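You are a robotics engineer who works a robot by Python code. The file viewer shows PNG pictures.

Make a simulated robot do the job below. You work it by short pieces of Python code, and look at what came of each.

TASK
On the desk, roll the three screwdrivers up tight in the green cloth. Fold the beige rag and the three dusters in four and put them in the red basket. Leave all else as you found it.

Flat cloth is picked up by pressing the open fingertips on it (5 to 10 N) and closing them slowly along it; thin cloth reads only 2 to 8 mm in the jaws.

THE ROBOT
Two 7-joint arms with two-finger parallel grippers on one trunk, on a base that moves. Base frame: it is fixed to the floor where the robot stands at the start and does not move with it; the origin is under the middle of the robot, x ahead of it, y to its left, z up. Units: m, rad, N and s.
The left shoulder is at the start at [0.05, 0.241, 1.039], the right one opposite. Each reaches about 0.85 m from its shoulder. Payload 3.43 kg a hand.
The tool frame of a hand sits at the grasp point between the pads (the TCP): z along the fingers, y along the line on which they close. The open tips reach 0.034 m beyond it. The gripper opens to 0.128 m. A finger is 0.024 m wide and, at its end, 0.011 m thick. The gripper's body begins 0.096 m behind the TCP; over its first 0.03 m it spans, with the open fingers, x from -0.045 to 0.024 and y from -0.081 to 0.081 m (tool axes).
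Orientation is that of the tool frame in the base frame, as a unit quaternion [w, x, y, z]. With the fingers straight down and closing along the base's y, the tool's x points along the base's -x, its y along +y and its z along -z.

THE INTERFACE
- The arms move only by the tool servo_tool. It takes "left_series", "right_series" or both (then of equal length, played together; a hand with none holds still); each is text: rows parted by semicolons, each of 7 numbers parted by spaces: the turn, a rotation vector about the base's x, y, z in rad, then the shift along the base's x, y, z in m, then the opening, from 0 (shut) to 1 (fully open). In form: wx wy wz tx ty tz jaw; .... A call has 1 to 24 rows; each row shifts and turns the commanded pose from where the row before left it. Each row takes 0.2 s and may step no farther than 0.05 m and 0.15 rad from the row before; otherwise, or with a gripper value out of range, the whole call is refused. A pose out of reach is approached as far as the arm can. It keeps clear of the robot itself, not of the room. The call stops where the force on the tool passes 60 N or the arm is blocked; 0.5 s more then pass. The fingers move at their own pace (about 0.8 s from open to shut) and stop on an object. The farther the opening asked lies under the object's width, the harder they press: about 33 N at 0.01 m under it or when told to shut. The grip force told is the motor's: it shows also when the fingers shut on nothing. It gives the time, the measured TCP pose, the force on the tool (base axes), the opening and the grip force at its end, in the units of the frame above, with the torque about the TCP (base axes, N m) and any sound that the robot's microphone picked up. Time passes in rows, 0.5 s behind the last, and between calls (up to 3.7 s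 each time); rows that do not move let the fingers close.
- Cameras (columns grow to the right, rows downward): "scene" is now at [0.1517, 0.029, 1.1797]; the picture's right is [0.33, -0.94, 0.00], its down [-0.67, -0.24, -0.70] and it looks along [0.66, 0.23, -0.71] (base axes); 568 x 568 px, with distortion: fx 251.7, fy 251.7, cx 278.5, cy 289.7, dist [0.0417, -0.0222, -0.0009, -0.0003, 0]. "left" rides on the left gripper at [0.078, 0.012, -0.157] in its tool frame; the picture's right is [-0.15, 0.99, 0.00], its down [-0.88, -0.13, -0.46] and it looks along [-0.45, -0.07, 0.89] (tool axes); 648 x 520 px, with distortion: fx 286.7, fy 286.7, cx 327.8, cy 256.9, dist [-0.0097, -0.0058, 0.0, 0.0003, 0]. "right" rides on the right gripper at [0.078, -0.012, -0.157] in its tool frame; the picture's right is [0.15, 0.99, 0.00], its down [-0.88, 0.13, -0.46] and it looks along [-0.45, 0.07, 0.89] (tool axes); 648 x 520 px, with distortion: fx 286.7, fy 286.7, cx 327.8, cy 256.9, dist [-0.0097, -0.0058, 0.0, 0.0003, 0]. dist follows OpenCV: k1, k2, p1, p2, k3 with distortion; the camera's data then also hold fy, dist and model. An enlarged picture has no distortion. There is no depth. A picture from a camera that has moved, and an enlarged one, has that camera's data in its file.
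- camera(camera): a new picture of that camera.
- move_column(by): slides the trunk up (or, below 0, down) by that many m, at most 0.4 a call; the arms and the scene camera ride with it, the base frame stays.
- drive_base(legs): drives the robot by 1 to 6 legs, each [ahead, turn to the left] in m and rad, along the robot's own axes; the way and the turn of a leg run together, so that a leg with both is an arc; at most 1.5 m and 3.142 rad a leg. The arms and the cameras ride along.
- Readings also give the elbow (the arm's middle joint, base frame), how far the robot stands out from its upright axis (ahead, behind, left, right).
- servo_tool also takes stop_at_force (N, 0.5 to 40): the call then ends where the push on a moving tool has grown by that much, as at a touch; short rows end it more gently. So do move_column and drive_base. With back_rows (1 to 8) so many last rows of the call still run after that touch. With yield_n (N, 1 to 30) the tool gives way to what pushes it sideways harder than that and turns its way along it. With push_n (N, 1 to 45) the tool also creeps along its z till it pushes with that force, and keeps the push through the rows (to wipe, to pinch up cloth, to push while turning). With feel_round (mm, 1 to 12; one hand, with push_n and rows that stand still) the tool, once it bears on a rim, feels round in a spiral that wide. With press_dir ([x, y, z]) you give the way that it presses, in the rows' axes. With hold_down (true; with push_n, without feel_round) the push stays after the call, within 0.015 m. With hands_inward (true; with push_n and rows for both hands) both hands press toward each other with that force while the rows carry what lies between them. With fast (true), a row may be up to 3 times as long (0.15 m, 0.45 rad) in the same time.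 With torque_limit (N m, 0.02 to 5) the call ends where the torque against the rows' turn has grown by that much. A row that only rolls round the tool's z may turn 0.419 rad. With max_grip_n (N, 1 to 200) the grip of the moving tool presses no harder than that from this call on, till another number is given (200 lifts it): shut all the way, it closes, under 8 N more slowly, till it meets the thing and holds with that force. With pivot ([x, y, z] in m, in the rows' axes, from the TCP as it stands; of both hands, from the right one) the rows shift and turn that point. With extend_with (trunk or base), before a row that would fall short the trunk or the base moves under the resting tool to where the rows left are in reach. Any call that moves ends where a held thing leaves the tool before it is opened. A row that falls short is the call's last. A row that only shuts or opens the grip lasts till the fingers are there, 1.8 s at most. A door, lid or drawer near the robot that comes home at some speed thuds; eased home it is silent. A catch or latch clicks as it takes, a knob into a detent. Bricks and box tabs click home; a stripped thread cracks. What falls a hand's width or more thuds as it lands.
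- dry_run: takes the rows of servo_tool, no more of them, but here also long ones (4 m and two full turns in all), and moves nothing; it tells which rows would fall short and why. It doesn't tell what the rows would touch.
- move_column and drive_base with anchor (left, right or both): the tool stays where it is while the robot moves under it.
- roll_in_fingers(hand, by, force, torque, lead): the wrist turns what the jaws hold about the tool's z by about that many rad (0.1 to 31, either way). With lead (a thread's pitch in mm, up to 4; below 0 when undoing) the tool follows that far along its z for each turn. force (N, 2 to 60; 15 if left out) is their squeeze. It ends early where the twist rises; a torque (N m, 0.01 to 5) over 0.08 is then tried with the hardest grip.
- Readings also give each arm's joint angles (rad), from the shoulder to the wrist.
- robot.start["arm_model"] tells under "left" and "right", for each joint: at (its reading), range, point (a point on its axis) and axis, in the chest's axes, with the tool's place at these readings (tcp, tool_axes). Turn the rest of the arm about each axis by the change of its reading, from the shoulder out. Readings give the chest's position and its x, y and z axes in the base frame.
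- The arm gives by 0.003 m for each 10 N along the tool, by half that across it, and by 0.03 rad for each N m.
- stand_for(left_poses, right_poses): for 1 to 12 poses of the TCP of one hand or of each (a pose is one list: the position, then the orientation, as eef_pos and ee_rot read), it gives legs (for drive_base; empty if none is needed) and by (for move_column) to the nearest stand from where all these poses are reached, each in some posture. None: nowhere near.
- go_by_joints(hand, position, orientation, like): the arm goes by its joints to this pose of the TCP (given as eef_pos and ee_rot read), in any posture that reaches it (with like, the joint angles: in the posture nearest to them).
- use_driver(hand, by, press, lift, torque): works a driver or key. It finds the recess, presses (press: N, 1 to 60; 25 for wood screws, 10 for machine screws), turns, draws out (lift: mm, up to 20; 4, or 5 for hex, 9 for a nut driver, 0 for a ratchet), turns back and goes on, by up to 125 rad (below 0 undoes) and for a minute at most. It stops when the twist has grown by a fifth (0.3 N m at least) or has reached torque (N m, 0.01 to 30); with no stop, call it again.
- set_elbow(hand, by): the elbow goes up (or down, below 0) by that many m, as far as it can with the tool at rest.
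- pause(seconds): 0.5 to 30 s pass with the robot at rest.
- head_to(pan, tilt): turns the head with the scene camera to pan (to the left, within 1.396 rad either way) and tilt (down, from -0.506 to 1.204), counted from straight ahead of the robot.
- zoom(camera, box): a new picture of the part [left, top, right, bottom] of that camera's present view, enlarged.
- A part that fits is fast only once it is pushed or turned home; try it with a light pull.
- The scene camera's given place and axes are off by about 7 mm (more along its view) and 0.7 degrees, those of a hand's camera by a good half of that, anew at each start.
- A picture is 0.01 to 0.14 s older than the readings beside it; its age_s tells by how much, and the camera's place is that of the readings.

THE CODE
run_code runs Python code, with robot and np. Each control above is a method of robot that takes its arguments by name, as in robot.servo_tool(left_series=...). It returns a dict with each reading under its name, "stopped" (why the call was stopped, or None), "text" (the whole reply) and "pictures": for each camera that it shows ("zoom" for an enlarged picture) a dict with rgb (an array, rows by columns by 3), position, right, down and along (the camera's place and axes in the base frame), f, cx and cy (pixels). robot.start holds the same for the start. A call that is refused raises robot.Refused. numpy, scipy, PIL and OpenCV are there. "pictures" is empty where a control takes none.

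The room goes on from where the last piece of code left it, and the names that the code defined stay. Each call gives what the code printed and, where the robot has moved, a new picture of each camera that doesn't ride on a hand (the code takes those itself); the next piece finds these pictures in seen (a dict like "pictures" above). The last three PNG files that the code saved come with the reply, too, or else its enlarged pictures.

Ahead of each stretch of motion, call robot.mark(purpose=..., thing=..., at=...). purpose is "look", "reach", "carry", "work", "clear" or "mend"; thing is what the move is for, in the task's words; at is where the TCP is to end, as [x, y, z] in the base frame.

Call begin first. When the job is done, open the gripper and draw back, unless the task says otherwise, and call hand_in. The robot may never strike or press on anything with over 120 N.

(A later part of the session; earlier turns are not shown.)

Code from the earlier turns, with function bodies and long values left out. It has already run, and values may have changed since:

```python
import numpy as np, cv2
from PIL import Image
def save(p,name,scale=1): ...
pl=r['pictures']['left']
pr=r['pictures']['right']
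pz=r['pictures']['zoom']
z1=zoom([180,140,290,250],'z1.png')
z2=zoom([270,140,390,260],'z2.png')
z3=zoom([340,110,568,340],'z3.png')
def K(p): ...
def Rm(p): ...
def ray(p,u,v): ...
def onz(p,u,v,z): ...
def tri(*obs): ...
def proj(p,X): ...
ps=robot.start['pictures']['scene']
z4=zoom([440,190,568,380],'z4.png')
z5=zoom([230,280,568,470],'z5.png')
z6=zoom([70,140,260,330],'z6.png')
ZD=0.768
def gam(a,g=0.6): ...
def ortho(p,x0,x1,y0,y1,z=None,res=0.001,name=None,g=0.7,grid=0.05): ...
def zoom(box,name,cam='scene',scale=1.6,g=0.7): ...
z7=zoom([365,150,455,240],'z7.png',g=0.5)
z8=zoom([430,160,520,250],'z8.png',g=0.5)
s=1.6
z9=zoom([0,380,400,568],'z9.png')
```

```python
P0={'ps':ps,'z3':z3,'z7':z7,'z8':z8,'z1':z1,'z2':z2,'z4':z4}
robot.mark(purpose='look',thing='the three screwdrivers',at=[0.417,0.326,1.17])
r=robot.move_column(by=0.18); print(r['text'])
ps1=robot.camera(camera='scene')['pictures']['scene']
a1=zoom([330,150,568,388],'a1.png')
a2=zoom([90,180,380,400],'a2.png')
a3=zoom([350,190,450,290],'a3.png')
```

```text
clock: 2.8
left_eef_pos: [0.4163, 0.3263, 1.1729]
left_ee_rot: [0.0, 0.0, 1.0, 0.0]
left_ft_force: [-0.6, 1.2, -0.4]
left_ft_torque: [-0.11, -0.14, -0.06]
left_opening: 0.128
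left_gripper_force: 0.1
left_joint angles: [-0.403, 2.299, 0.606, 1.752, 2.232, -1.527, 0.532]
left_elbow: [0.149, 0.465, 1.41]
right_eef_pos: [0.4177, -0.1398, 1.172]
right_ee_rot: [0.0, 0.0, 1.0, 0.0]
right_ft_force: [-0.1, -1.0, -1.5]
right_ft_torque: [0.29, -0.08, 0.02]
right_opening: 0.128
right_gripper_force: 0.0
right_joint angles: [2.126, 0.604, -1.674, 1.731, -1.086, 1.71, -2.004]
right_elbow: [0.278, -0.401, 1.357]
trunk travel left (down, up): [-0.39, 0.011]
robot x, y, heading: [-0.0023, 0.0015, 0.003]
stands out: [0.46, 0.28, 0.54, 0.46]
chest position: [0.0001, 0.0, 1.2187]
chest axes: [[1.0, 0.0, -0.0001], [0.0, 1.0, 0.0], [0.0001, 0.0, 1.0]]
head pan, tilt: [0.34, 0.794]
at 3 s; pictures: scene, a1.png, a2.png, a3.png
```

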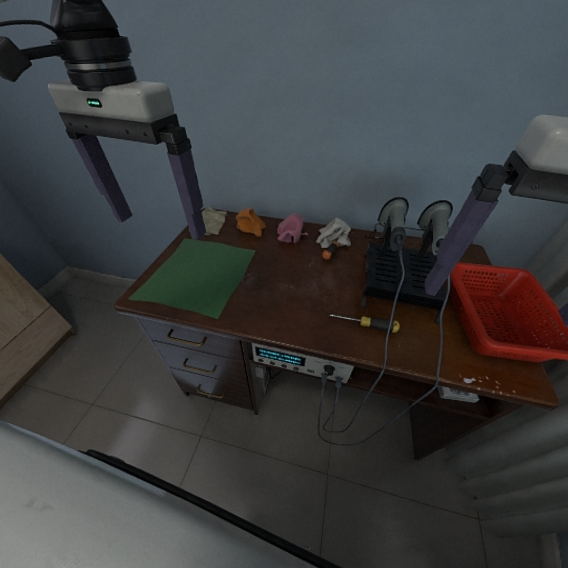

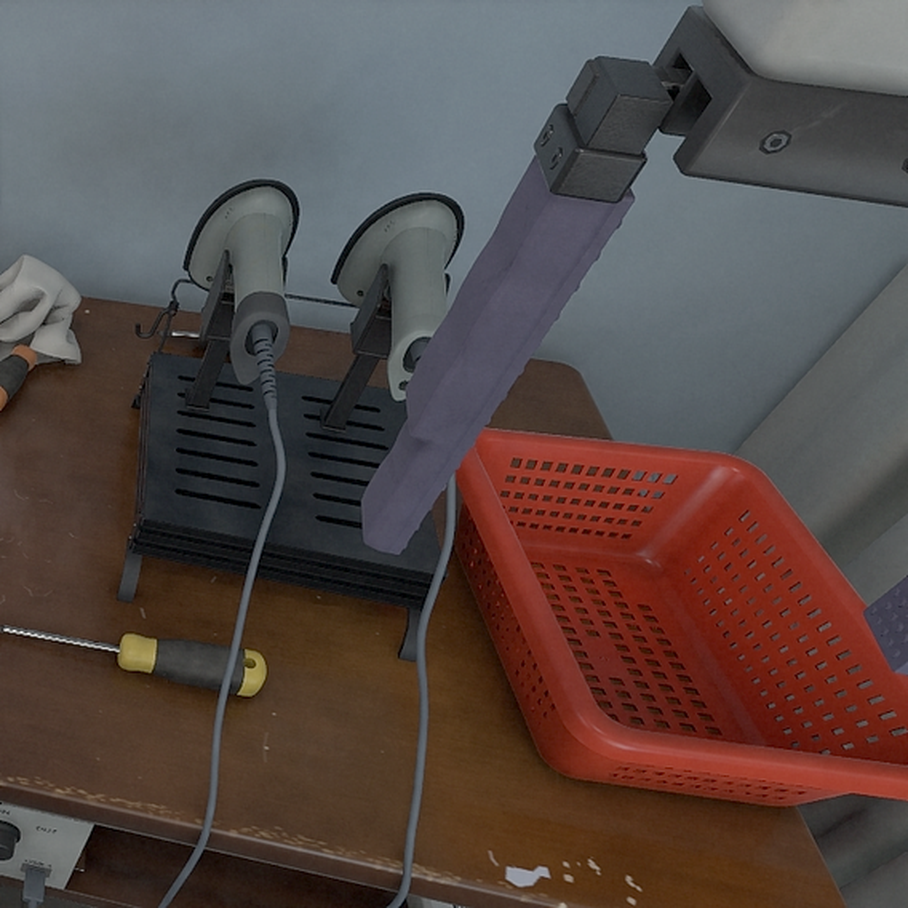

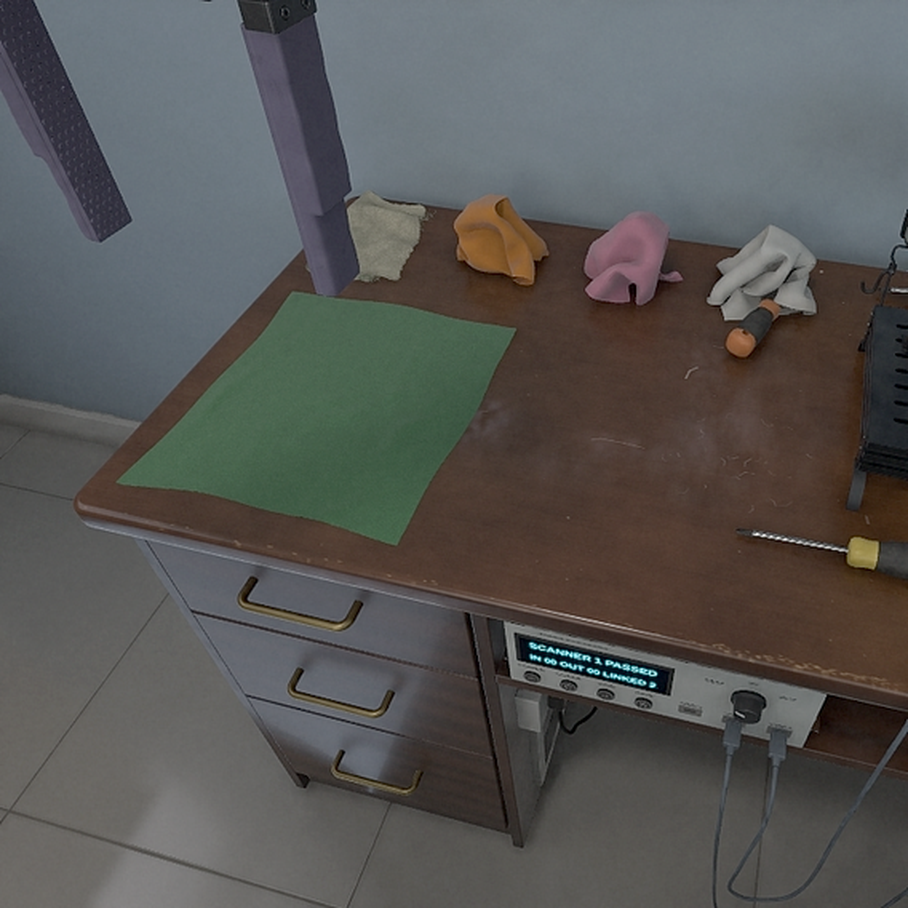

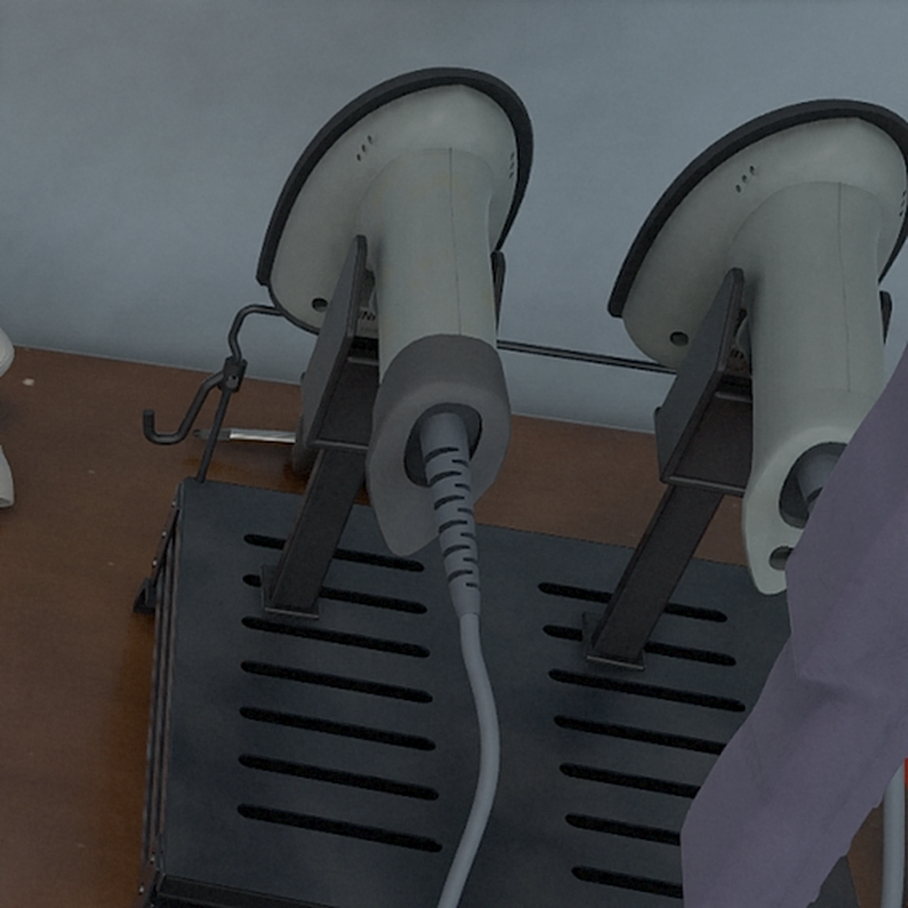

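```python
def T(*obs,s=1.6): return tri(*[(p,u/s,v/s) for p,u,v in obs])
print('hook tip',T((z7,170,342),(a3,148,412)))
print('hook bottom',T((z7,190,385),(a3,165,441)))
print('clamp',T((z7,285,288),(a3,232,380)))
print('wire corner',T((z7,310,182),(a3,247,309)))
print('stand top back left',T((z7,215,438),(a3,183,480)))
print('back foot',T((z7,140,638),(a3,135,610)))
print('scanner hole',T((z7,421,123),(a3,319,304)))
print('scanner nose',T((z7,332,122),(a3,260,281)))
print('scanner top',T((z3,345,65),(a3,445,69)))
print('scanner2 top',T((z3,555,71),(a3,845,100)))
print('scanner tail',T((z7,562,375),(a3,403,555)))
print('cable start',T((z7,685,392),(a3,469,615)))
print('front foot',T((z3,150,602),(a1,118,600)))
print('yellow tip',T((z5,285,171),(a2,737,531)))
print('yellow neck',T((z3,158,651),(a1,119,650)))
print('yellow hole',T((z3,327,657),(a1,251,662)))
print('green',T((z6,642,638),(a2,397,545)),T((z6,137,543),(a2,118,483)),T((z6,868,317),(a2,516,328)),T((z6,478,264),(a2,291,293)))
print('white speck',T((z2,705,380),(a3,28,381)))
print('orange hole',T((z2,507,493),(a2,743,334)))
print('pink top',T((z2,205,188),(a2,642,211)))
print('white top',T((z2,572,219),(a2,772,225)))
print('basket far right rim',T((z4,795,135),(a1,738,462)))
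print('stubby tip',onz(a3,193/1.6,434/1.6,0.775),onz(a3,297/1.6,437/1.6,0.778))
ortho(ps1,0.4,1.2,-0.7,0.8,name='o.png',res=0.0012,grid=0.1)
a4=zoom([185,195,275,255],'a4.png')
a5=zoom([270,200,360,275],'a5.png')
```

```text
hook tip (array([ 0.9732, -0.0068,  0.8563]), [0.0009, 0.0009])
hook bottom (array([ 0.975 , -0.016 ,  0.8438]), [0.0008, 0.0008])
clamp (array([ 0.9754, -0.0334,  0.8749]), [0.0011, 0.0011])
wire corner (array([ 0.9785, -0.0313,  0.9031]), [0.0012, 0.0012])
stand top back left (array([ 0.9696, -0.0267,  0.8316]), [0.0011, 0.0011])
back foot (array([ 0.9763, -0.0237,  0.7616]), [0.0007, 0.0007])
scanner hole (array([ 0.9283, -0.0498,  0.9373]), [0.0009, 0.0009])
scanner nose (array([ 0.9597, -0.031 ,  0.9252]), [0.0009, 0.0009])
scanner top (array([ 0.9332, -0.0663,  1.0217]), [0.0033, 0.0033])
scanner2 top (array([ 0.947 , -0.1816,  1.0242]), [0.0018, 0.0018])
scanner tail (array([ 0.8023, -0.0839,  0.928 ]), [0.0004, 0.0004])
cable start (array([ 0.7465, -0.0973,  0.9496]), [0.0008, 0.0008])
front foot (array([ 0.7173, -0.0405,  0.7618]), [0.0006, 0.0006])
yellow tip (array([0.6563, 0.0545, 0.7596]), [0.0018, 0.0018])
yellow neck (array([ 0.6575, -0.0466,  0.7716]), [0.0011, 0.0011])
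yellow hole (array([ 0.6637, -0.1361,  0.7888]), [0.0008, 0.0008])
green (array([0.5319, 0.3559, 0.7597]), [0.0, 0.0]) (array([0.5041, 0.6579, 0.7639]), [0.001, 0.001]) (array([0.8803, 0.382 , 0.7619]), [0.0005, 0.0005]) (array([0.8408, 0.6778, 0.7716]), [0.0009, 0.0009])
white speck (array([1.1328, 0.0423, 0.7631]), [0.0009, 0.0009])
orange hole (array([0.9111, 0.1072, 0.7997]), [0.0021, 0.0021])
pink top (array([1.0444, 0.2756, 0.855 ]), [0.0017, 0.0017])
white top (array([1.0708, 0.1137, 0.8521]), [0.0, 0.0])
basket far right rim (array([ 0.948 , -0.4804,  0.8469]), [0.0021, 0.0021])
stubby tip [ 1.0947 -0.0323  0.775 ] [ 1.1028 -0.0755  0.778 ]
at 3 s; pictures: o.png, a4.png, a5.png
```

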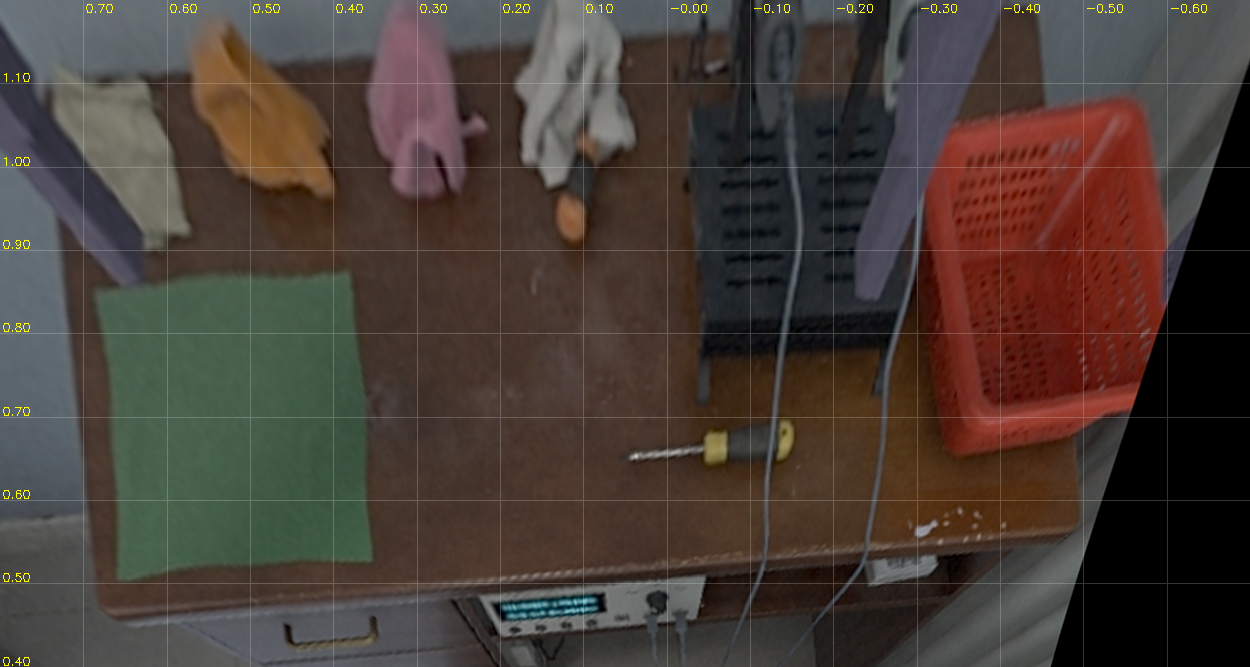

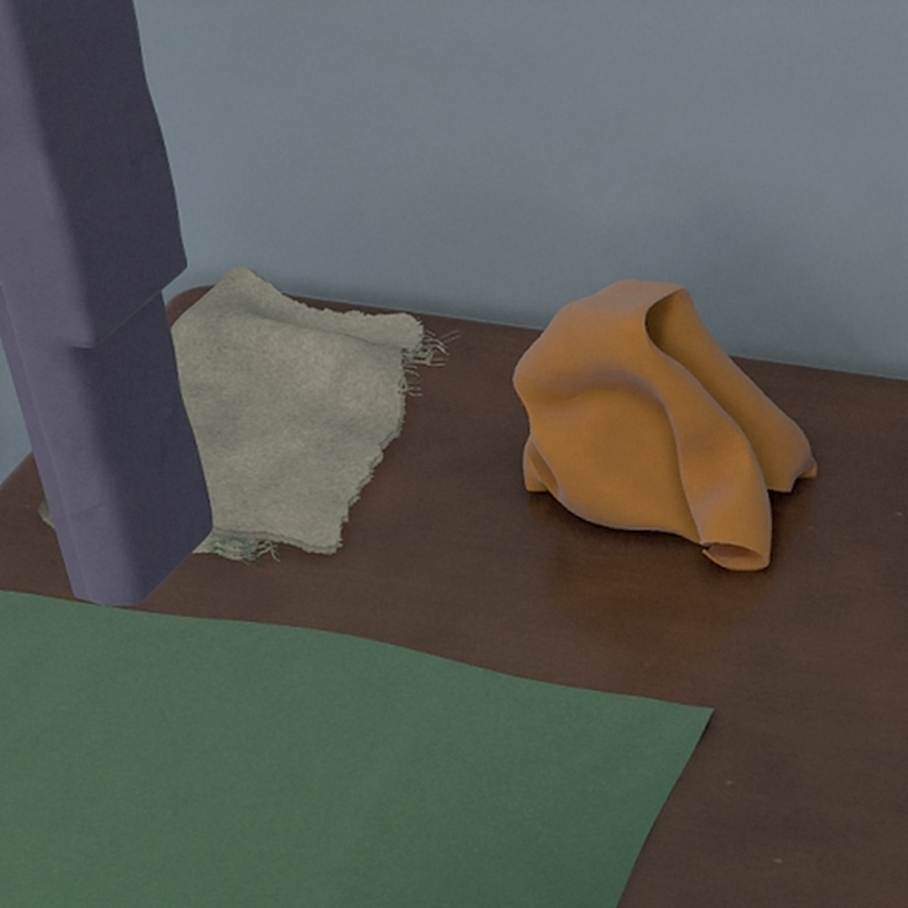

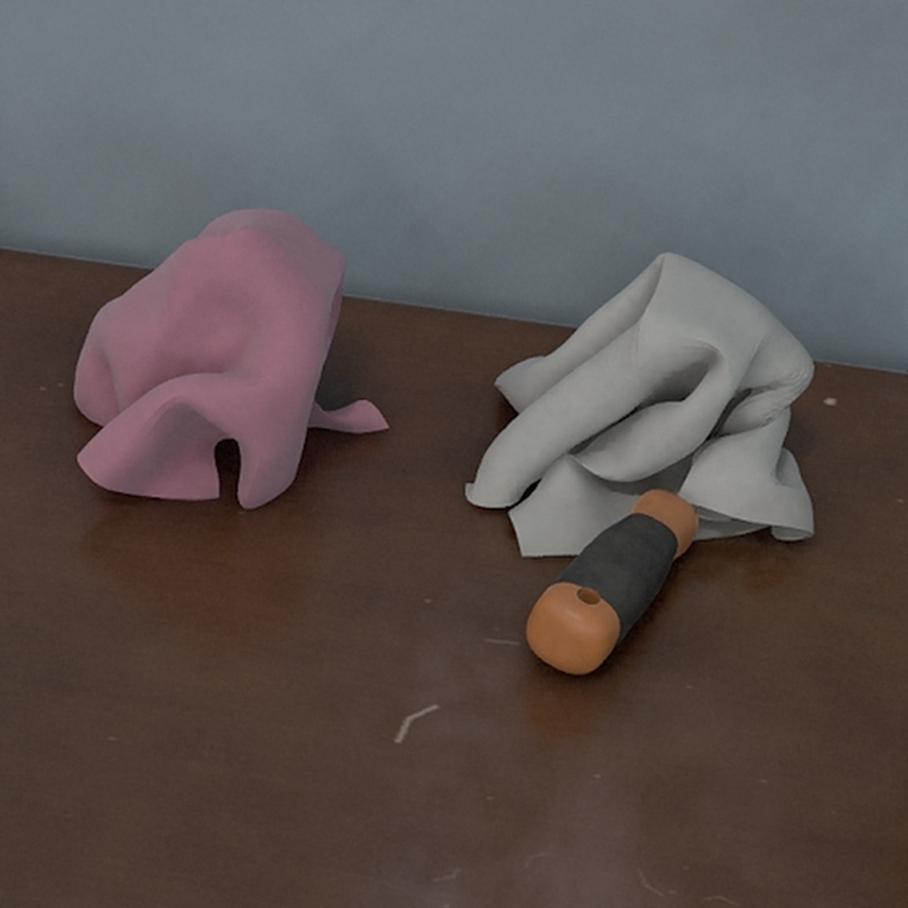

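```python
ZD=0.762
print('knee front',onz(z9,575/1.6,520/1.6,0.4),onz(z9,530/1.6,508/1.6,0.4),onz(z9,618/1.6,545/1.6,0.4),onz(z9,755/1.6,610/1.6,0.4),onz(z9,860/1.6,660/1.6,0.4))
print('chest edge',onz(ps,200,502,1.10),onz(ps,85,452,1.10))
print('cabinet foot',onz(ps1,74,333,0),onz(ps1,0,405,0),'room corner',onz(ps1,68,277,0),'wall',onz(ps1,130,290,0))
print('pedestal feet',onz(a2,300/1.6,787/1.6,0),onz(a2,520/1.6,847/1.6,0))
print('handle',T((z6,365,765),(a2,243,603)))
pl1=robot.camera(camera='left')['pictures']['left']; pr1=robot.camera(camera='right')['pictures']['right']
Image.fromarray(gam(pl1['rgb'])).resize((972,780)).save('l.png');Image.fromarray(gam(pr1['rgb'])).resize((972,780)).save('r.png')
from scipy.spatial.transform import Rotation as Rot, Slerp
def frame(z,y):
    z=np.array(z,float);z/=np.linalg.norm(z); y=np.array(y,float); y=y-z*(y@z); y/=np.linalg.norm(y)
    return np.stack([np.cross(y,z),y,z],1)
def quat(R):
    q=Rot.from_matrix(R).as_quat(); return [float(q[3]),float(q[0]),float(q[1]),float(q[2])]
def mat(q): return Rot.from_quat([q[1],q[2],q[3],q[0]]).as_matrix()
Rg=frame([0.3,-0.55,-0.78],[1,0,0.2]); print(Rg)
for R_ in (Rg,Rg@np.diag([-1,-1,1])):
    print(robot.stand_for(right_poses=[[1.11,-0.10,0.79]+quat(R_)])['text'])
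    print(robot.stand_for(left_poses=[[1.11,-0.10,0.79]+quat(R_)])['text'])
```

```text
knee front [0.2123 0.1339 0.4   ] [0.2051 0.1868 0.4   ] [0.2081 0.0804 0.4   ] [ 0.2069 -0.0717  0.4   ] [ 0.2059 -0.1765  0.4   ]
chest edge [0.1517 0.049  1.1   ] [0.1505 0.0837 1.1   ]
cabinet foot [0.6089 1.5745 0.    ] [0.141 1.551 0.   ] room corner [0.9907 2.0707 0.    ] wall [1.0362 1.5201 0.    ]
pedestal feet [0.5014 0.6704 0.    ] [0.5375 0.2823 0.    ]
handle (array([0.4705, 0.5193, 0.6667]), [0.0012, 0.0012])
[[ 0.1089  0.9477  0.2999]
 [ 0.8316  0.0784 -0.5498]
 [-0.5445  0.3093 -0.7796]]
legs: [[0.3, 0.0], [0.0, 1.571]]
by: -0.2
legs: [[0.0, -0.244], [0.3092, 0.0], [0.0, -0.803]]
by: -0.3
legs: [[0.3, 0.0], [0.0, 1.571]]
by: -0.2
legs: [[0.0, -0.244], [0.3092, 0.0], [0.0, -0.803]]
by: -0.3
at 3 s; pictures: scene, l.png, r.png
```

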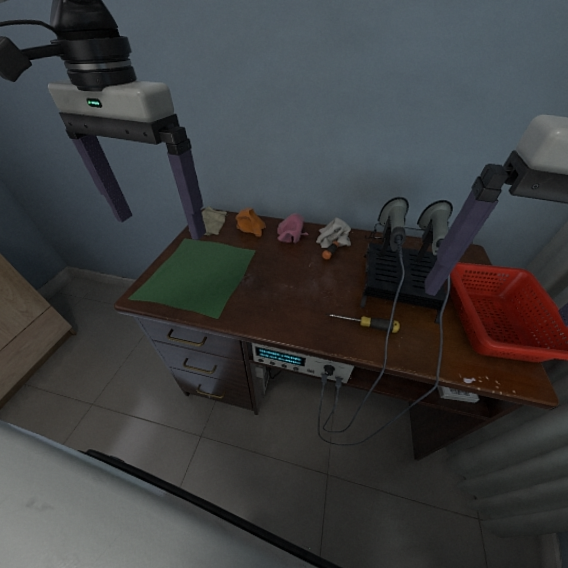

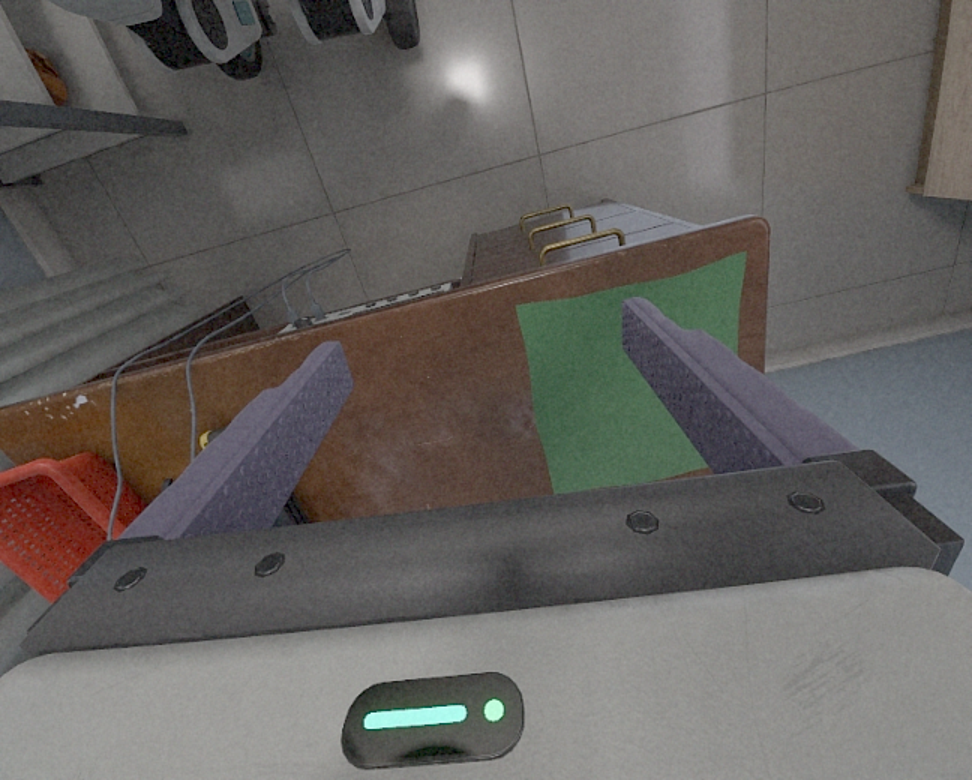

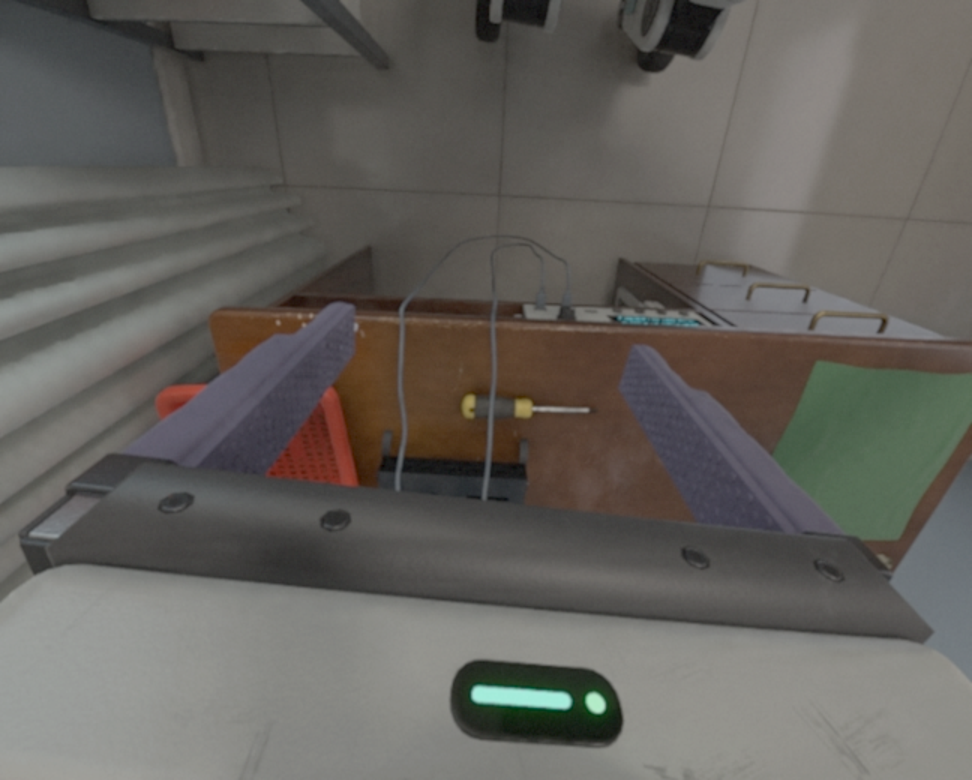

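```python
from scipy.optimize import least_squares
from scipy.interpolate import CubicSpline, PchipInterpolator
AM=robot.start['arm_model']
def fk(hand,q,full=False):
    m=AM[hand]; R=np.eye(3); t=np.zeros(3); pts=[]
    for i in range(7):
        p=np.array(m['point'][i]); a=np.array(m['axis'][i]); a=a/np.linalg.norm(a)
        pts.append(R@p+t)
        Ri=Rot.from_rotvec(a*(q[i]-m['at'][i])).as_matrix()
        t=R@(p-Ri@p)+t; R=R@Ri
    P=R@np.array(m['tcp'])+t; Rt=R@np.array(m['tool_axes']).T
    return (P,Rt,np.array(pts)) if full else (P,Rt)
def Rz(a): return Rot.from_rotvec([0,0,a]).as_matrix()
def ik(hand,P,R,stand,q0,w=0.02):
    C=np.array([stand[0],stand[1],stand[3]]); Rc=Rz(stand[2])
    Pl=Rc.T@(np.array(P)-C); Rl=Rc.T@R; rg=np.array(AM[hand]['range']); q0=np.clip(q0,rg[:,0]+0.031,rg[:,1]-0.031)
    def f(q):
        p,r=fk(hand,q); return np.r_[(p-Pl)*10,Rot.from_matrix(r@Rl.T).as_rotvec()*2,w*(q-q0)]
    s=least_squares(f,q0,bounds=(rg[:,0]+0.03,rg[:,1]-0.03)); p,r,pts=fk(hand,s.x,True)
    return s.x,float(np.linalg.norm(p-Pl)),float(np.linalg.norm(Rot.from_matrix(r@Rl.T).as_rotvec())),pts@Rc.T+C
ST={}
def upd(r):
    for k,v in r.items():
        if k not in('pictures',): ST[k]=v
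    return r
upd(r)
def pose(h): return np.array(ST[h+'_eef_pos'],float),mat(ST[h+'_ee_rot'])
def stand_now():
    x,y,h=ST['robot x, y, heading']; return [ST['chest position'][0],ST['chest position'][1],h,ST['chest position'][2]]
def chain(hand,poses,stand=None,q=None,n=4,verbose=True):
    stand=stand_now() if stand is None else stand
    q=np.array(ST[hand+'_joint angles']) if q is None else q
    P0,R0=fk(hand,q); Rc=Rz(stand[2]); P0=Rc@P0+[stand[0],stand[1],stand[3]]; R0=Rc@R0
    for P,R in poses:
        P=np.array(P,float); rv=Rot.from_matrix(R@R0.T).as_rotvec(); worst=0
        for t in np.linspace(0,1,n+1)[1:]:
            q,e,er,pts=ik(hand,P0+t*(P-P0),Rot.from_rotvec(rv*t).as_matrix()@R0,stand,q); worst=max(worst,e)
        if verbose: print(hand,P,'q',np.round(q,2),'err %.3f %.2f worst %.3f'%(e,er,worst),'elbow',np.round(pts[3],2),'wrist',np.round(pts[5],2),'d %.3f'%np.linalg.norm(pts[5]-pts[1]))
        P0,R0=P,R
    return q
S1=[0.25,0.15,np.radians(75),1.15]
u_=np.array([0.997,0.08,0]); v_=np.array([-0.08,0.997,0])
Ry1=frame([0,-0.42,-0.9],[1,0.08,0]); Ry2=Ry1@np.diag([-1,-1,1])
print('camera left'); chain('right',[([0.66,0.1,0.95],Ry1),([0.657,-0.06,0.79],Ry1),([0.64,0.5,0.85],frame([0,0,-1],u_)),([0.95,0.1,0.80],frame([0,0,-1],[0.2,1,0])),([1.08,0.0,0.92],Rg),([1.11,-0.10,0.79],Rg)],S1)
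print('camera right'); chain('right',[([0.66,0.1,0.95],Ry2),([0.657,-0.06,0.79],Ry2),([0.64,0.5,0.85],frame([0,0,-1],-u_)),([0.95,0.1,0.80],frame([0,0,-1],[0.2,1,0])),([1.08,0.0,0.92],Rg@np.diag([-1,-1,1])),([1.11,-0.10,0.79],Rg@np.diag([-1,-1,1]))],S1)
# cable 1 shape
for (u,v) in [(270,410),(281,465),(265,525),(248,590),(236,650),(222,710),(214,770),(207,830)]:
    o,w=ray(a1,u/1.6,v/1.6)
    print((u,v),[np.round(o+w*(z-o[2])/w[2],3) for z in (0.8,0.85,0.9)], proj(pr1,np.array([o+w*(z-o[2])/w[2] for z in (0.77,0.85,0.93)])).round(0).tolist())
```

```text
camera left
right [0.66 0.1  0.95] q [ 1.43  2.16 -1.45  2.48 -1.34  1.98  0.05] err 0.026 0.14 worst 0.026 elbow [ 0.71 -0.08  1.18] wrist [0.72 0.22 1.16] d 0.235
right [ 0.657 -0.06   0.79 ] q [ 1.11  2.54 -2.34  2.47 -2.35  1.1  -0.16] err 0.000 0.00 worst 0.029 elbow [ 0.62 -0.13  1.25] wrist [0.66 0.04 1.  ] d 0.238
right [0.64 0.5  0.85] q [ 1.52  1.02 -1.71  1.86 -1.65  1.4   0.51] err 0.000 0.00 worst 0.017 elbow [0.79 0.24 1.14] wrist [0.64 0.5  1.09] d 0.397
right [0.95 0.1  0.8 ] q [ 1.5   2.09 -1.92  1.52 -1.51  1.17 -2.22] err 0.000 0.00 worst 0.000 elbow [ 0.73 -0.07  1.15] wrist [0.95 0.1  1.04] d 0.469
right [1.08 0.   0.92] q [ 1.39  1.93 -1.64  1.27 -2.11  1.48 -0.82] err 0.000 0.00 worst 0.000 elbow [ 0.76 -0.03  1.17] wrist [1.01 0.13 1.1 ] d 0.515
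right [ 1.11 -0.1   0.79] q [ 1.56  1.72 -2.54  0.77 -1.61  0.86 -0.92] err 0.000 0.00 worst 0.000 elbow [0.78 0.02 1.13] wrist [1.04 0.03 0.97] d 0.581
camera right
right [0.66 0.1  0.95] q [ 1.39  2.09 -1.43  2.48 -1.32  1.98 -2.97] err 0.026 0.16 worst 0.026 elbow [ 0.73 -0.06  1.18] wrist [0.71 0.23 1.15] d 0.235
right [ 0.657 -0.06   0.79 ] q [-0.12  2.07 -1.72  2.47 -2.83  0.56 -2.24] err 0.000 0.00 worst 0.032 elbow [0.77 0.08 1.28] wrist [0.66 0.04 1.  ] d 0.238
right [0.64 0.5  0.85] q [-0.94  2.46  0.46  1.86 -1.19  0.84 -2.73] err 0.000 0.00 worst 0.017 elbow [0.73 0.29 1.28] wrist [0.64 0.5  1.09] d 0.397
right [0.95 0.1  0.8 ] q [ 0.14  2.04 -1.36  1.52 -0.58  0.62 -2.62] err 0.000 0.00 worst 0.000 elbow [0.77 0.05 1.27] wrist [0.95 0.1  1.04] d 0.469
right [1.08 0.   0.92] q [-1.12  2.35 -1.24  1.27 -2.74 -0.57 -1.67] err 0.000 0.00 worst 0.021 elbow [0.77 0.26 1.23] wrist [1.01 0.13 1.1 ] d 0.515
right [ 1.11 -0.1   0.79] q [-1.12  1.87 -1.01  1.   -2.83 -0.33 -1.82] err 0.017 0.14 worst 0.017 elbow [0.81 0.13 1.17] wrist [ 1.01 -0.    1.  ] d 0.555
(270, 410) [array([ 0.962, -0.14 ,  0.8  ]), array([ 0.89 , -0.125,  0.85 ]), array([ 0.817, -0.11 ,  0.9  ])] [[294.0, 376.0], [305.0, 371.0], [321.0, 364.0]]
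(281, 465) [array([ 0.885, -0.15 ,  0.8  ]), array([ 0.819, -0.134,  0.85 ]), array([ 0.754, -0.118,  0.9  ])] [[293.0, 354.0], [304.0, 349.0], [321.0, 340.0]]
(265, 525) [array([ 0.803, -0.139,  0.8  ]), array([ 0.745, -0.124,  0.85 ]), array([ 0.687, -0.109,  0.9  ])] [[301.0, 330.0], [313.0, 323.0], [331.0, 314.0]]
(248, 590) [array([ 0.725, -0.128,  0.8  ]), array([ 0.673, -0.114,  0.85 ]), array([ 0.622, -0.1  ,  0.9  ])] [[309.0, 304.0], [322.0, 297.0], [342.0, 286.0]]
(236, 650) [array([ 0.662, -0.122,  0.8  ]), array([ 0.616, -0.108,  0.85 ]), array([ 0.57 , -0.095,  0.9  ])] [[315.0, 281.0], [329.0, 273.0], [350.0, 260.0]]
(222, 710) [array([ 0.604, -0.115,  0.8  ]), array([ 0.564, -0.102,  0.85 ]), array([ 0.524, -0.089,  0.9  ])] [[322.0, 258.0], [337.0, 249.0], [359.0, 235.0]]
(214, 770) [array([ 0.554, -0.112,  0.8  ]), array([ 0.518, -0.099,  0.85 ]), array([ 0.482, -0.087,  0.9  ])] [[327.0, 237.0], [342.0, 226.0], [365.0, 211.0]]
(207, 830) [array([ 0.509, -0.11 ,  0.8  ]), array([ 0.477, -0.098,  0.85 ]), array([ 0.445, -0.085,  0.9  ])] [[331.0, 215.0], [347.0, 204.0], [371.0, 188.0]]
at 3 s; pictures: none, as the robot has not moved
```

```python
TIP=0.034; JW=0.128
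JAW={'left':1.0,'right':1.0}
def tip(h):
    P,R=pose(h); return P+TIP*R[:,2]
def plan(wps,v=0.04,w=0.13,ease=True,linear=False,minrows=1):
    # wps: {hand:[(tip_pos,R or None,opening_m or None),...]}; equal lengths
    D={}
    for h,L in wps.items():
        P,R=pose(h); Ps=[P+TIP*R[:,2]]; Rs=[R]; Js=[JAW[h]]
        for p,r_,j in L:
            Ps.append(Ps[-1] if p is None else np.array(p,float)); Rs.append(Rs[-1] if r_ is None else r_); Js.append(Js[-1] if j is None else min(1,j/JW))
        D[h]=(np.array(Ps),Rot.from_matrix(np.array(Rs)),np.array(Js))
    n=len(next(iter(wps.values()))); vs=np.broadcast_to(v,n); seg=np.full(n,0.3)
    for h,(Ps,Rs,Js) in D.items():
        seg=np.maximum(seg,np.maximum(np.linalg.norm(np.diff(Ps,axis=0),axis=1)/vs,(Rs[1:]*Rs[:-1].inv()).magnitude()/w))
    s=np.r_[0,np.cumsum(seg)]; N=max(minrows,int(np.ceil(s[-1]+(1.5 if ease else 0))))
    while True:
        wt=np.ones(N)
        if ease and N>=4: wt[0]=0.45;wt[-1]=0.35;wt[1]=0.85;wt[-2]=0.75
        t=np.clip(np.r_[0,np.cumsum(wt)]/wt.sum()*s[-1],0,s[-1]); out={}; ok=True
        for h,(Ps,Rs,Js) in D.items():
            pp=np.stack([np.interp(t,s,Ps[:,k]) for k in range(3)],1) if (linear or n==1) else PchipInterpolator(s,Ps)(t)
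            rr=Slerp(s,Rs)(t); tcp=pp-TIP*rr.as_matrix()[:,:,2]
            dp=np.diff(tcp,axis=0); dr=(rr[1:]*rr[:-1].inv()).as_rotvec(); jj=np.interp(t,s,Js)[1:]
            if np.linalg.norm(dp,axis=1).max()>0.0495 or np.linalg.norm(dr,axis=1).max()>0.148: ok=False
            out[h]=np.c_[dr,dp,jj]
        if ok: return out
        N+=1
def ser(a): return '; '.join(' '.join('%.5f'%x for x in row) for row in a)
def brief(r,hands=('left','right')):
    for h in hands:
        P,R=pose(h); print(h,'tip',tip(h),'z',R[:,2].round(2),'y',R[:,1].round(2),'F',ST[h+'_ft_force'],'open',ST[h+'_opening'],'grip',ST[h+'_gripper_force'],'q',np.round(ST[h+'_joint angles'],2),'elb',ST[h+'_elbow'])
    ex=[l for l in r['text'].split('\n') if not any(l.startswith(k) for k in ('left_','right_','clock','trunk travel','robot x','stands out','chest','head pan'))]
    print('t',ST['clock'],'stopped',r['stopped'],'chest z',ST['chest position'][2],ex)
def run(rows,quiet=False,**kw):
    N=len(next(iter(rows.values()))); k=int(np.ceil(N/24)); b=np.linspace(0,N,k+1).round().astype(int)
    for i in range(k):
        r=upd(robot.servo_tool(**{h+'_series':ser(a[b[i]:b[i+1]]) for h,a in rows.items()},**kw))
        for h,a in rows.items(): JAW[h]=float(a[b[i+1]-1,6])
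        if r['stopped']: break
    if not quiet or r['stopped']: brief(r,list(rows))
    return r
def dry(rows):
    N=len(next(iter(rows.values()))); out={}
    for h,a in rows.items():
        if N>24:
            k=int(np.ceil(N/24)); o=[]
            for i in range(0,N,k):
                R=Rot.identity()
                for x in a[i:i+k]: R=Rot.from_rotvec(x[:3])*R
                o.append(np.r_[R.as_rotvec(),a[i:i+k,3:6].sum(0),a[min(i+k,N)-1,6]])
            a=np.array(o)
        out[h+'_series']=ser(a)
    return robot.dry_run(**out)['text']
def go(purpose,thing,wps,v=0.04,w=0.13,linear=False,ease=True,test=False,quiet=False,minrows=1,**kw):
    rows=plan(wps,v,w,ease,linear,minrows)
    if test: print(len(next(iter(rows.values()))),'rows',dry(rows)); return
    h=list(rows)[0]; robot.mark(purpose=purpose,thing=thing,at=[float(x) for x in pose(h)[0]+rows[h][:,3:6].sum(0)])
    return run(rows,quiet,**kw)
def grip(d,n=1,quiet=False,**kw):
    return run({h:np.array([[0,0,0,0,0,0,min(1,j/JW)]]*n) for h,j in d.items()},quiet,**kw)
def cam(c,name=None,scale=1.5,g=0.7):
    p=robot.camera(camera=c)['pictures'][c]
    if name:
        im=Image.fromarray(gam(p['rgb'],g)); im.resize((int(im.width*scale),int(im.height*scale)),Image.LANCZOS).save(name)
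    return p
robot.mark(purpose='reach',thing='yellow screwdriver',at=[0.655,-0.02,0.88])
r=upd(robot.drive_base(legs=[[0.09,0]])); brief(r)
r=upd(robot.move_column(by=-0.07)); brief(r); print(ST['robot x, y, heading'])
RY=frame([0.0,-0.36,-0.93],[1,0.08,0])
go('reach','yellow screwdriver',{'left':[([0.655,-0.02,0.87],RY,0.07)]},test=True)
go('reach','yellow screwdriver',{'left':[([0.655,-0.02,0.87],RY,0.07),([0.657,-0.07,0.768],RY,0.07)]},test=True)
```

```text
left tip [0.5062 0.3262 1.1391] z [ 0.  0. -1.] y [0. 1. 0.] F [0.0, 1.3, 0.5] open 0.128 grip 0.0 q [-0.4   2.3   0.61  1.75  2.23 -1.53  0.53] elb [0.239, 0.465, 1.41]
right tip [ 0.5075 -0.1398  1.1385] z [ 0.  0. -1.] y [0. 1. 0.] F [0.6, -1.6, -0.7] open 0.128 grip 0.2 q [ 2.13  0.6  -1.67  1.73 -1.08  1.71 -2.  ] elb [0.367, -0.401, 1.358]
t 4.2 stopped None chest z 1.2187 []
left tip [0.5056 0.3261 1.0702] z [ 0.  0. -1.] y [0. 1. 0.] F [-0.4, 2.1, -0.7] open 0.128 grip 0.1 q [-0.4   2.3   0.61  1.75  2.23 -1.53  0.53] elb [0.239, 0.465, 1.34]
right tip [ 0.5069 -0.1397  1.0695] z [ 0.  0. -1.] y [0. 1. 0.] F [0.6, -1.4, 0.3] open 0.128 grip 0.2 q [ 2.13  0.6  -1.67  1.73 -1.08  1.71 -2.  ] elb [0.367, -0.401, 1.288]
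t 5.7 stopped None chest z 1.1492 []
[0.089, -0.0008, -0.002]
14 rows left hand would fall short: row 9, 10, 11, 12, 13, 14 (row 9: joint 1, 2 at its end (1 is at the shoulder); short by 0.013 m and 0.035 rad; another posture of the arm reaches the last pose; with extend_with the robot looks for a place from which the rows are in reach)
17 rows left hand would fall short: row 8, 9, 10, 11, 12, 13, 14, 15, 16, 17 (row 8: joint 1, 2 at its end (1 is at the shoulder); short by 0.033 m and 0.122 rad; another posture of the arm reaches the last pose; with extend_with the robot looks for a place from which the rows are in reach)
at 6 s; pictures: scene
```

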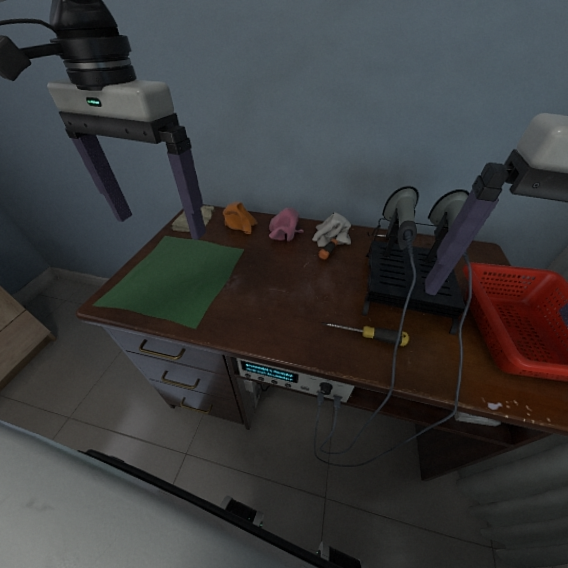

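```python
st=stand_now()
def search(hand,P,R,st,N=40,seed=0):
    rng=np.random.default_rng(seed); rg=np.array(AM[hand]['range']); out=[]
    for i in range(N):
        q=rng.uniform(rg[:,0],rg[:,1])
        q,e,er,pts=ik(hand,P,R,st,q,0.02); q,e,er,pts=ik(hand,P,R,st,q,0.02)
        if e<0.002 and er<0.01: out.append((np.minimum(q-rg[:,0],rg[:,1]-q).min(),q,pts[3]))
    out.sort(key=lambda a:-a[0]); return out
Ph=np.array([0.645,0.0,0.90])-TIP*RY[:,2]
for m,q,el in search('left',Ph,RY,st,50): print('%.2f'%m,q.round(2),el.round(2))
print('mirror of right start')
for m,q,el in search('left',[0.507,0.14,1.10],frame([0,0,-1],[0,1,0]),st,40): print('%.2f'%m,q.round(2),el.round(2))
```

```text
0.70 [ 1.73  0.3  -1.84  1.21  2.06 -1.14 -0.7 ] [0.44 0.31 1.19]
0.60 [ 1.8   0.28 -1.96  1.21 -0.98  1.09  2.41] [0.44 0.31 1.21]
0.59 [ 1.45  0.3  -1.35  1.21  1.63 -1.41 -0.62] [0.44 0.31 1.12]
0.49 [ 1.5   0.31 -1.44  1.21 -1.44  1.36  2.52] [0.44 0.32 1.13]
0.48 [ 1.42  0.3  -1.29  1.21 -1.56  1.45  2.52] [0.44 0.31 1.11]
0.29 [ 1.18  0.17 -0.84  1.21  1.19 -1.72 -0.67] [0.43 0.28 1.04]
0.26 [ 1.15  0.14 -0.79  1.21  1.14 -1.75 -0.68] [0.43 0.27 1.04]
0.07 [ 1.02 -0.05 -0.43  1.21  0.76 -1.94 -0.83] [0.41 0.22 1.  ]
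0.03 [ 2.07  0.06 -2.54  1.21 -0.25  0.88  2.05] [0.42 0.25 1.28]
0.03 [ 1.   -0.09 -0.36  1.21  0.66 -1.98 -0.87] [0.41 0.2  1.  ]
0.03 [ 1.   -0.09 -0.36  1.21 -2.48  1.98  2.27] [0.41 0.2  1.  ]
0.03 [ 1.   -0.09 -0.36  1.21 -2.48  1.98  2.27] [0.41 0.2  1.  ]
0.03 [ 2.07  0.06 -2.54  1.21 -0.25  0.88  2.05] [0.42 0.25 1.28]
mirror of right start
0.36 [ 2.21  0.6  -1.78  1.74 -1.04  1.64 -2.04] [0.36 0.4  1.3 ]
0.22 [ 2.01  0.61 -1.53  1.74 -1.16  1.79 -1.96] [0.38 0.4  1.26]
0.11 [ 1.87  0.6  -1.35  1.74  1.9  -1.9   1.23] [0.39 0.4  1.23]
0.03 [ 1.78  0.58 -1.23  1.74  1.84 -1.98  1.25] [0.4  0.39 1.21]
0.03 [ 1.78  0.58 -1.23  1.74 -1.3   1.98 -1.89] [0.4  0.39 1.21]
0.03 [ 1.78  0.58 -1.23  1.74 -1.3   1.98 -1.89] [0.4  0.39 1.21]
0.03 [ 1.78  0.58 -1.23  1.74  1.84 -1.98  1.25] [0.4  0.39 1.21]
0.03 [ 1.78  0.58 -1.23  1.74  1.84 -1.98  1.25] [0.4  0.39 1.21]
0.03 [-0.98  2.54  1.42  1.74  2.07 -1.68  1.13] [0.36 0.4  1.29]
0.03 [-0.98  2.54  1.42  1.74  2.07 -1.68  1.13] [0.36 0.4  1.29]
0.03 [-0.98  2.54  1.42  1.74  2.07 -1.68  1.13] [0.36 0.4  1.29]
0.03 [-0.98  2.54  1.42  1.74  2.07 -1.68  1.13] [0.36 0.4  1.29]
0.03 [-0.98  2.54  1.42  1.74 -1.07  1.68 -2.02] [0.36 0.4  1.29]
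0.03 [ 1.78  0.58 -1.23  1.74  1.84 -1.98  1.25] [0.4  0.39 1.21]
at 6 s; pictures: none, as the robot has not moved
```

```python
def byjoints(purpose,thing,h,tp,R,like=None):
    P=np.array(tp,float)-TIP*R[:,2]
    robot.mark(purpose=purpose,thing=thing,at=[float(x) for x in P])
    kw={} if like is None else {'like':[float(x) for x in like]}
    r=upd(robot.go_by_joints(hand=h,position=[float(x) for x in P],orientation=quat(R),**kw)); brief(r,[h]); return r
r=byjoints('reach','yellow screwdriver','left',[0.63,0.10,0.93],RY,[1.85,0.4,-1.9,1.3,2.06,-1.2,-0.7])
go('reach','yellow screwdriver',{'left':[([0.655,-0.035,0.85],RY,0.07)]},test=True)
pl2=cam('left','l.png')
```

```text
left tip [0.6307 0.1002 0.9305] z [-0.   -0.36 -0.93] y [ 1.    0.06 -0.03] F [-0.4, 0.9, -0.6] open 0.128 grip 0.1 q [ 1.76  0.58 -1.76  1.39  2.01 -1.26 -0.77] elb [0.405, 0.395, 1.196]
t 10.2 stopped None chest z 1.1496 []
6 rows every row is in reach
at 10 s; pictures: scene, l.png
```

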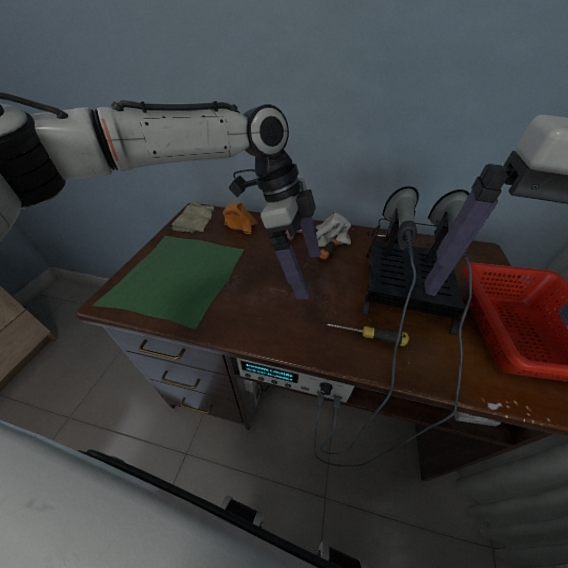

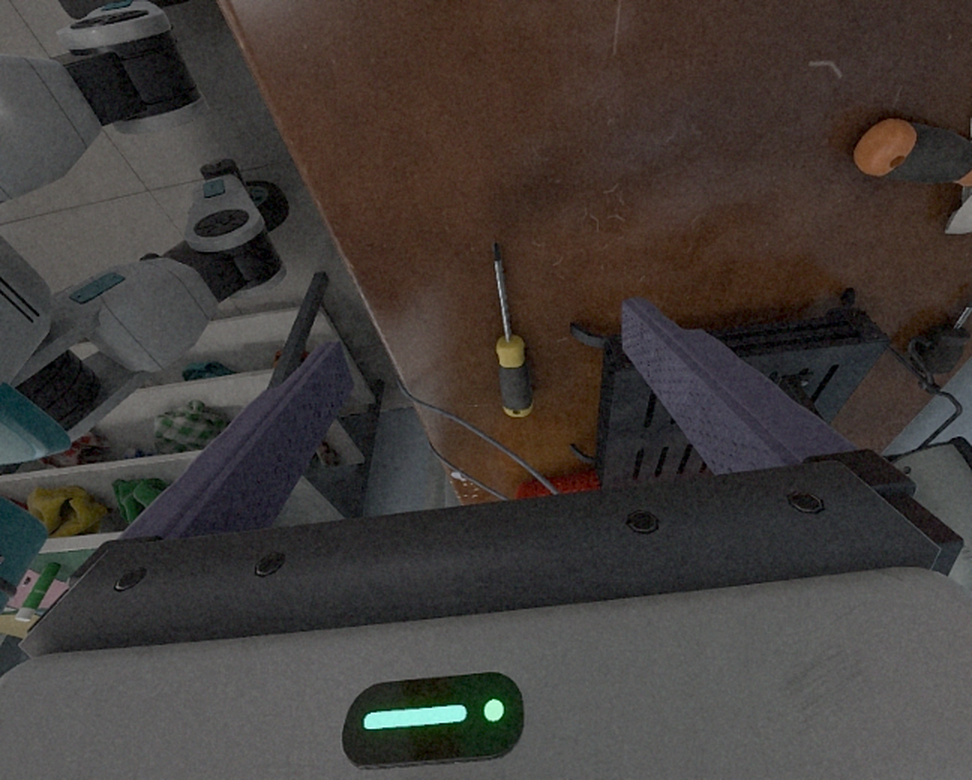

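```python
ps2=cam('scene')
b1=zoom([270,140,410,290],'b1.png',cam='left')
b2=zoom([540,50,648,280],'b2.png',cam='left')
b3=zoom([160,185,270,255],'b3.png')
```

```text
at 10 s; pictures: b1.png, b2.png, b3.png
```

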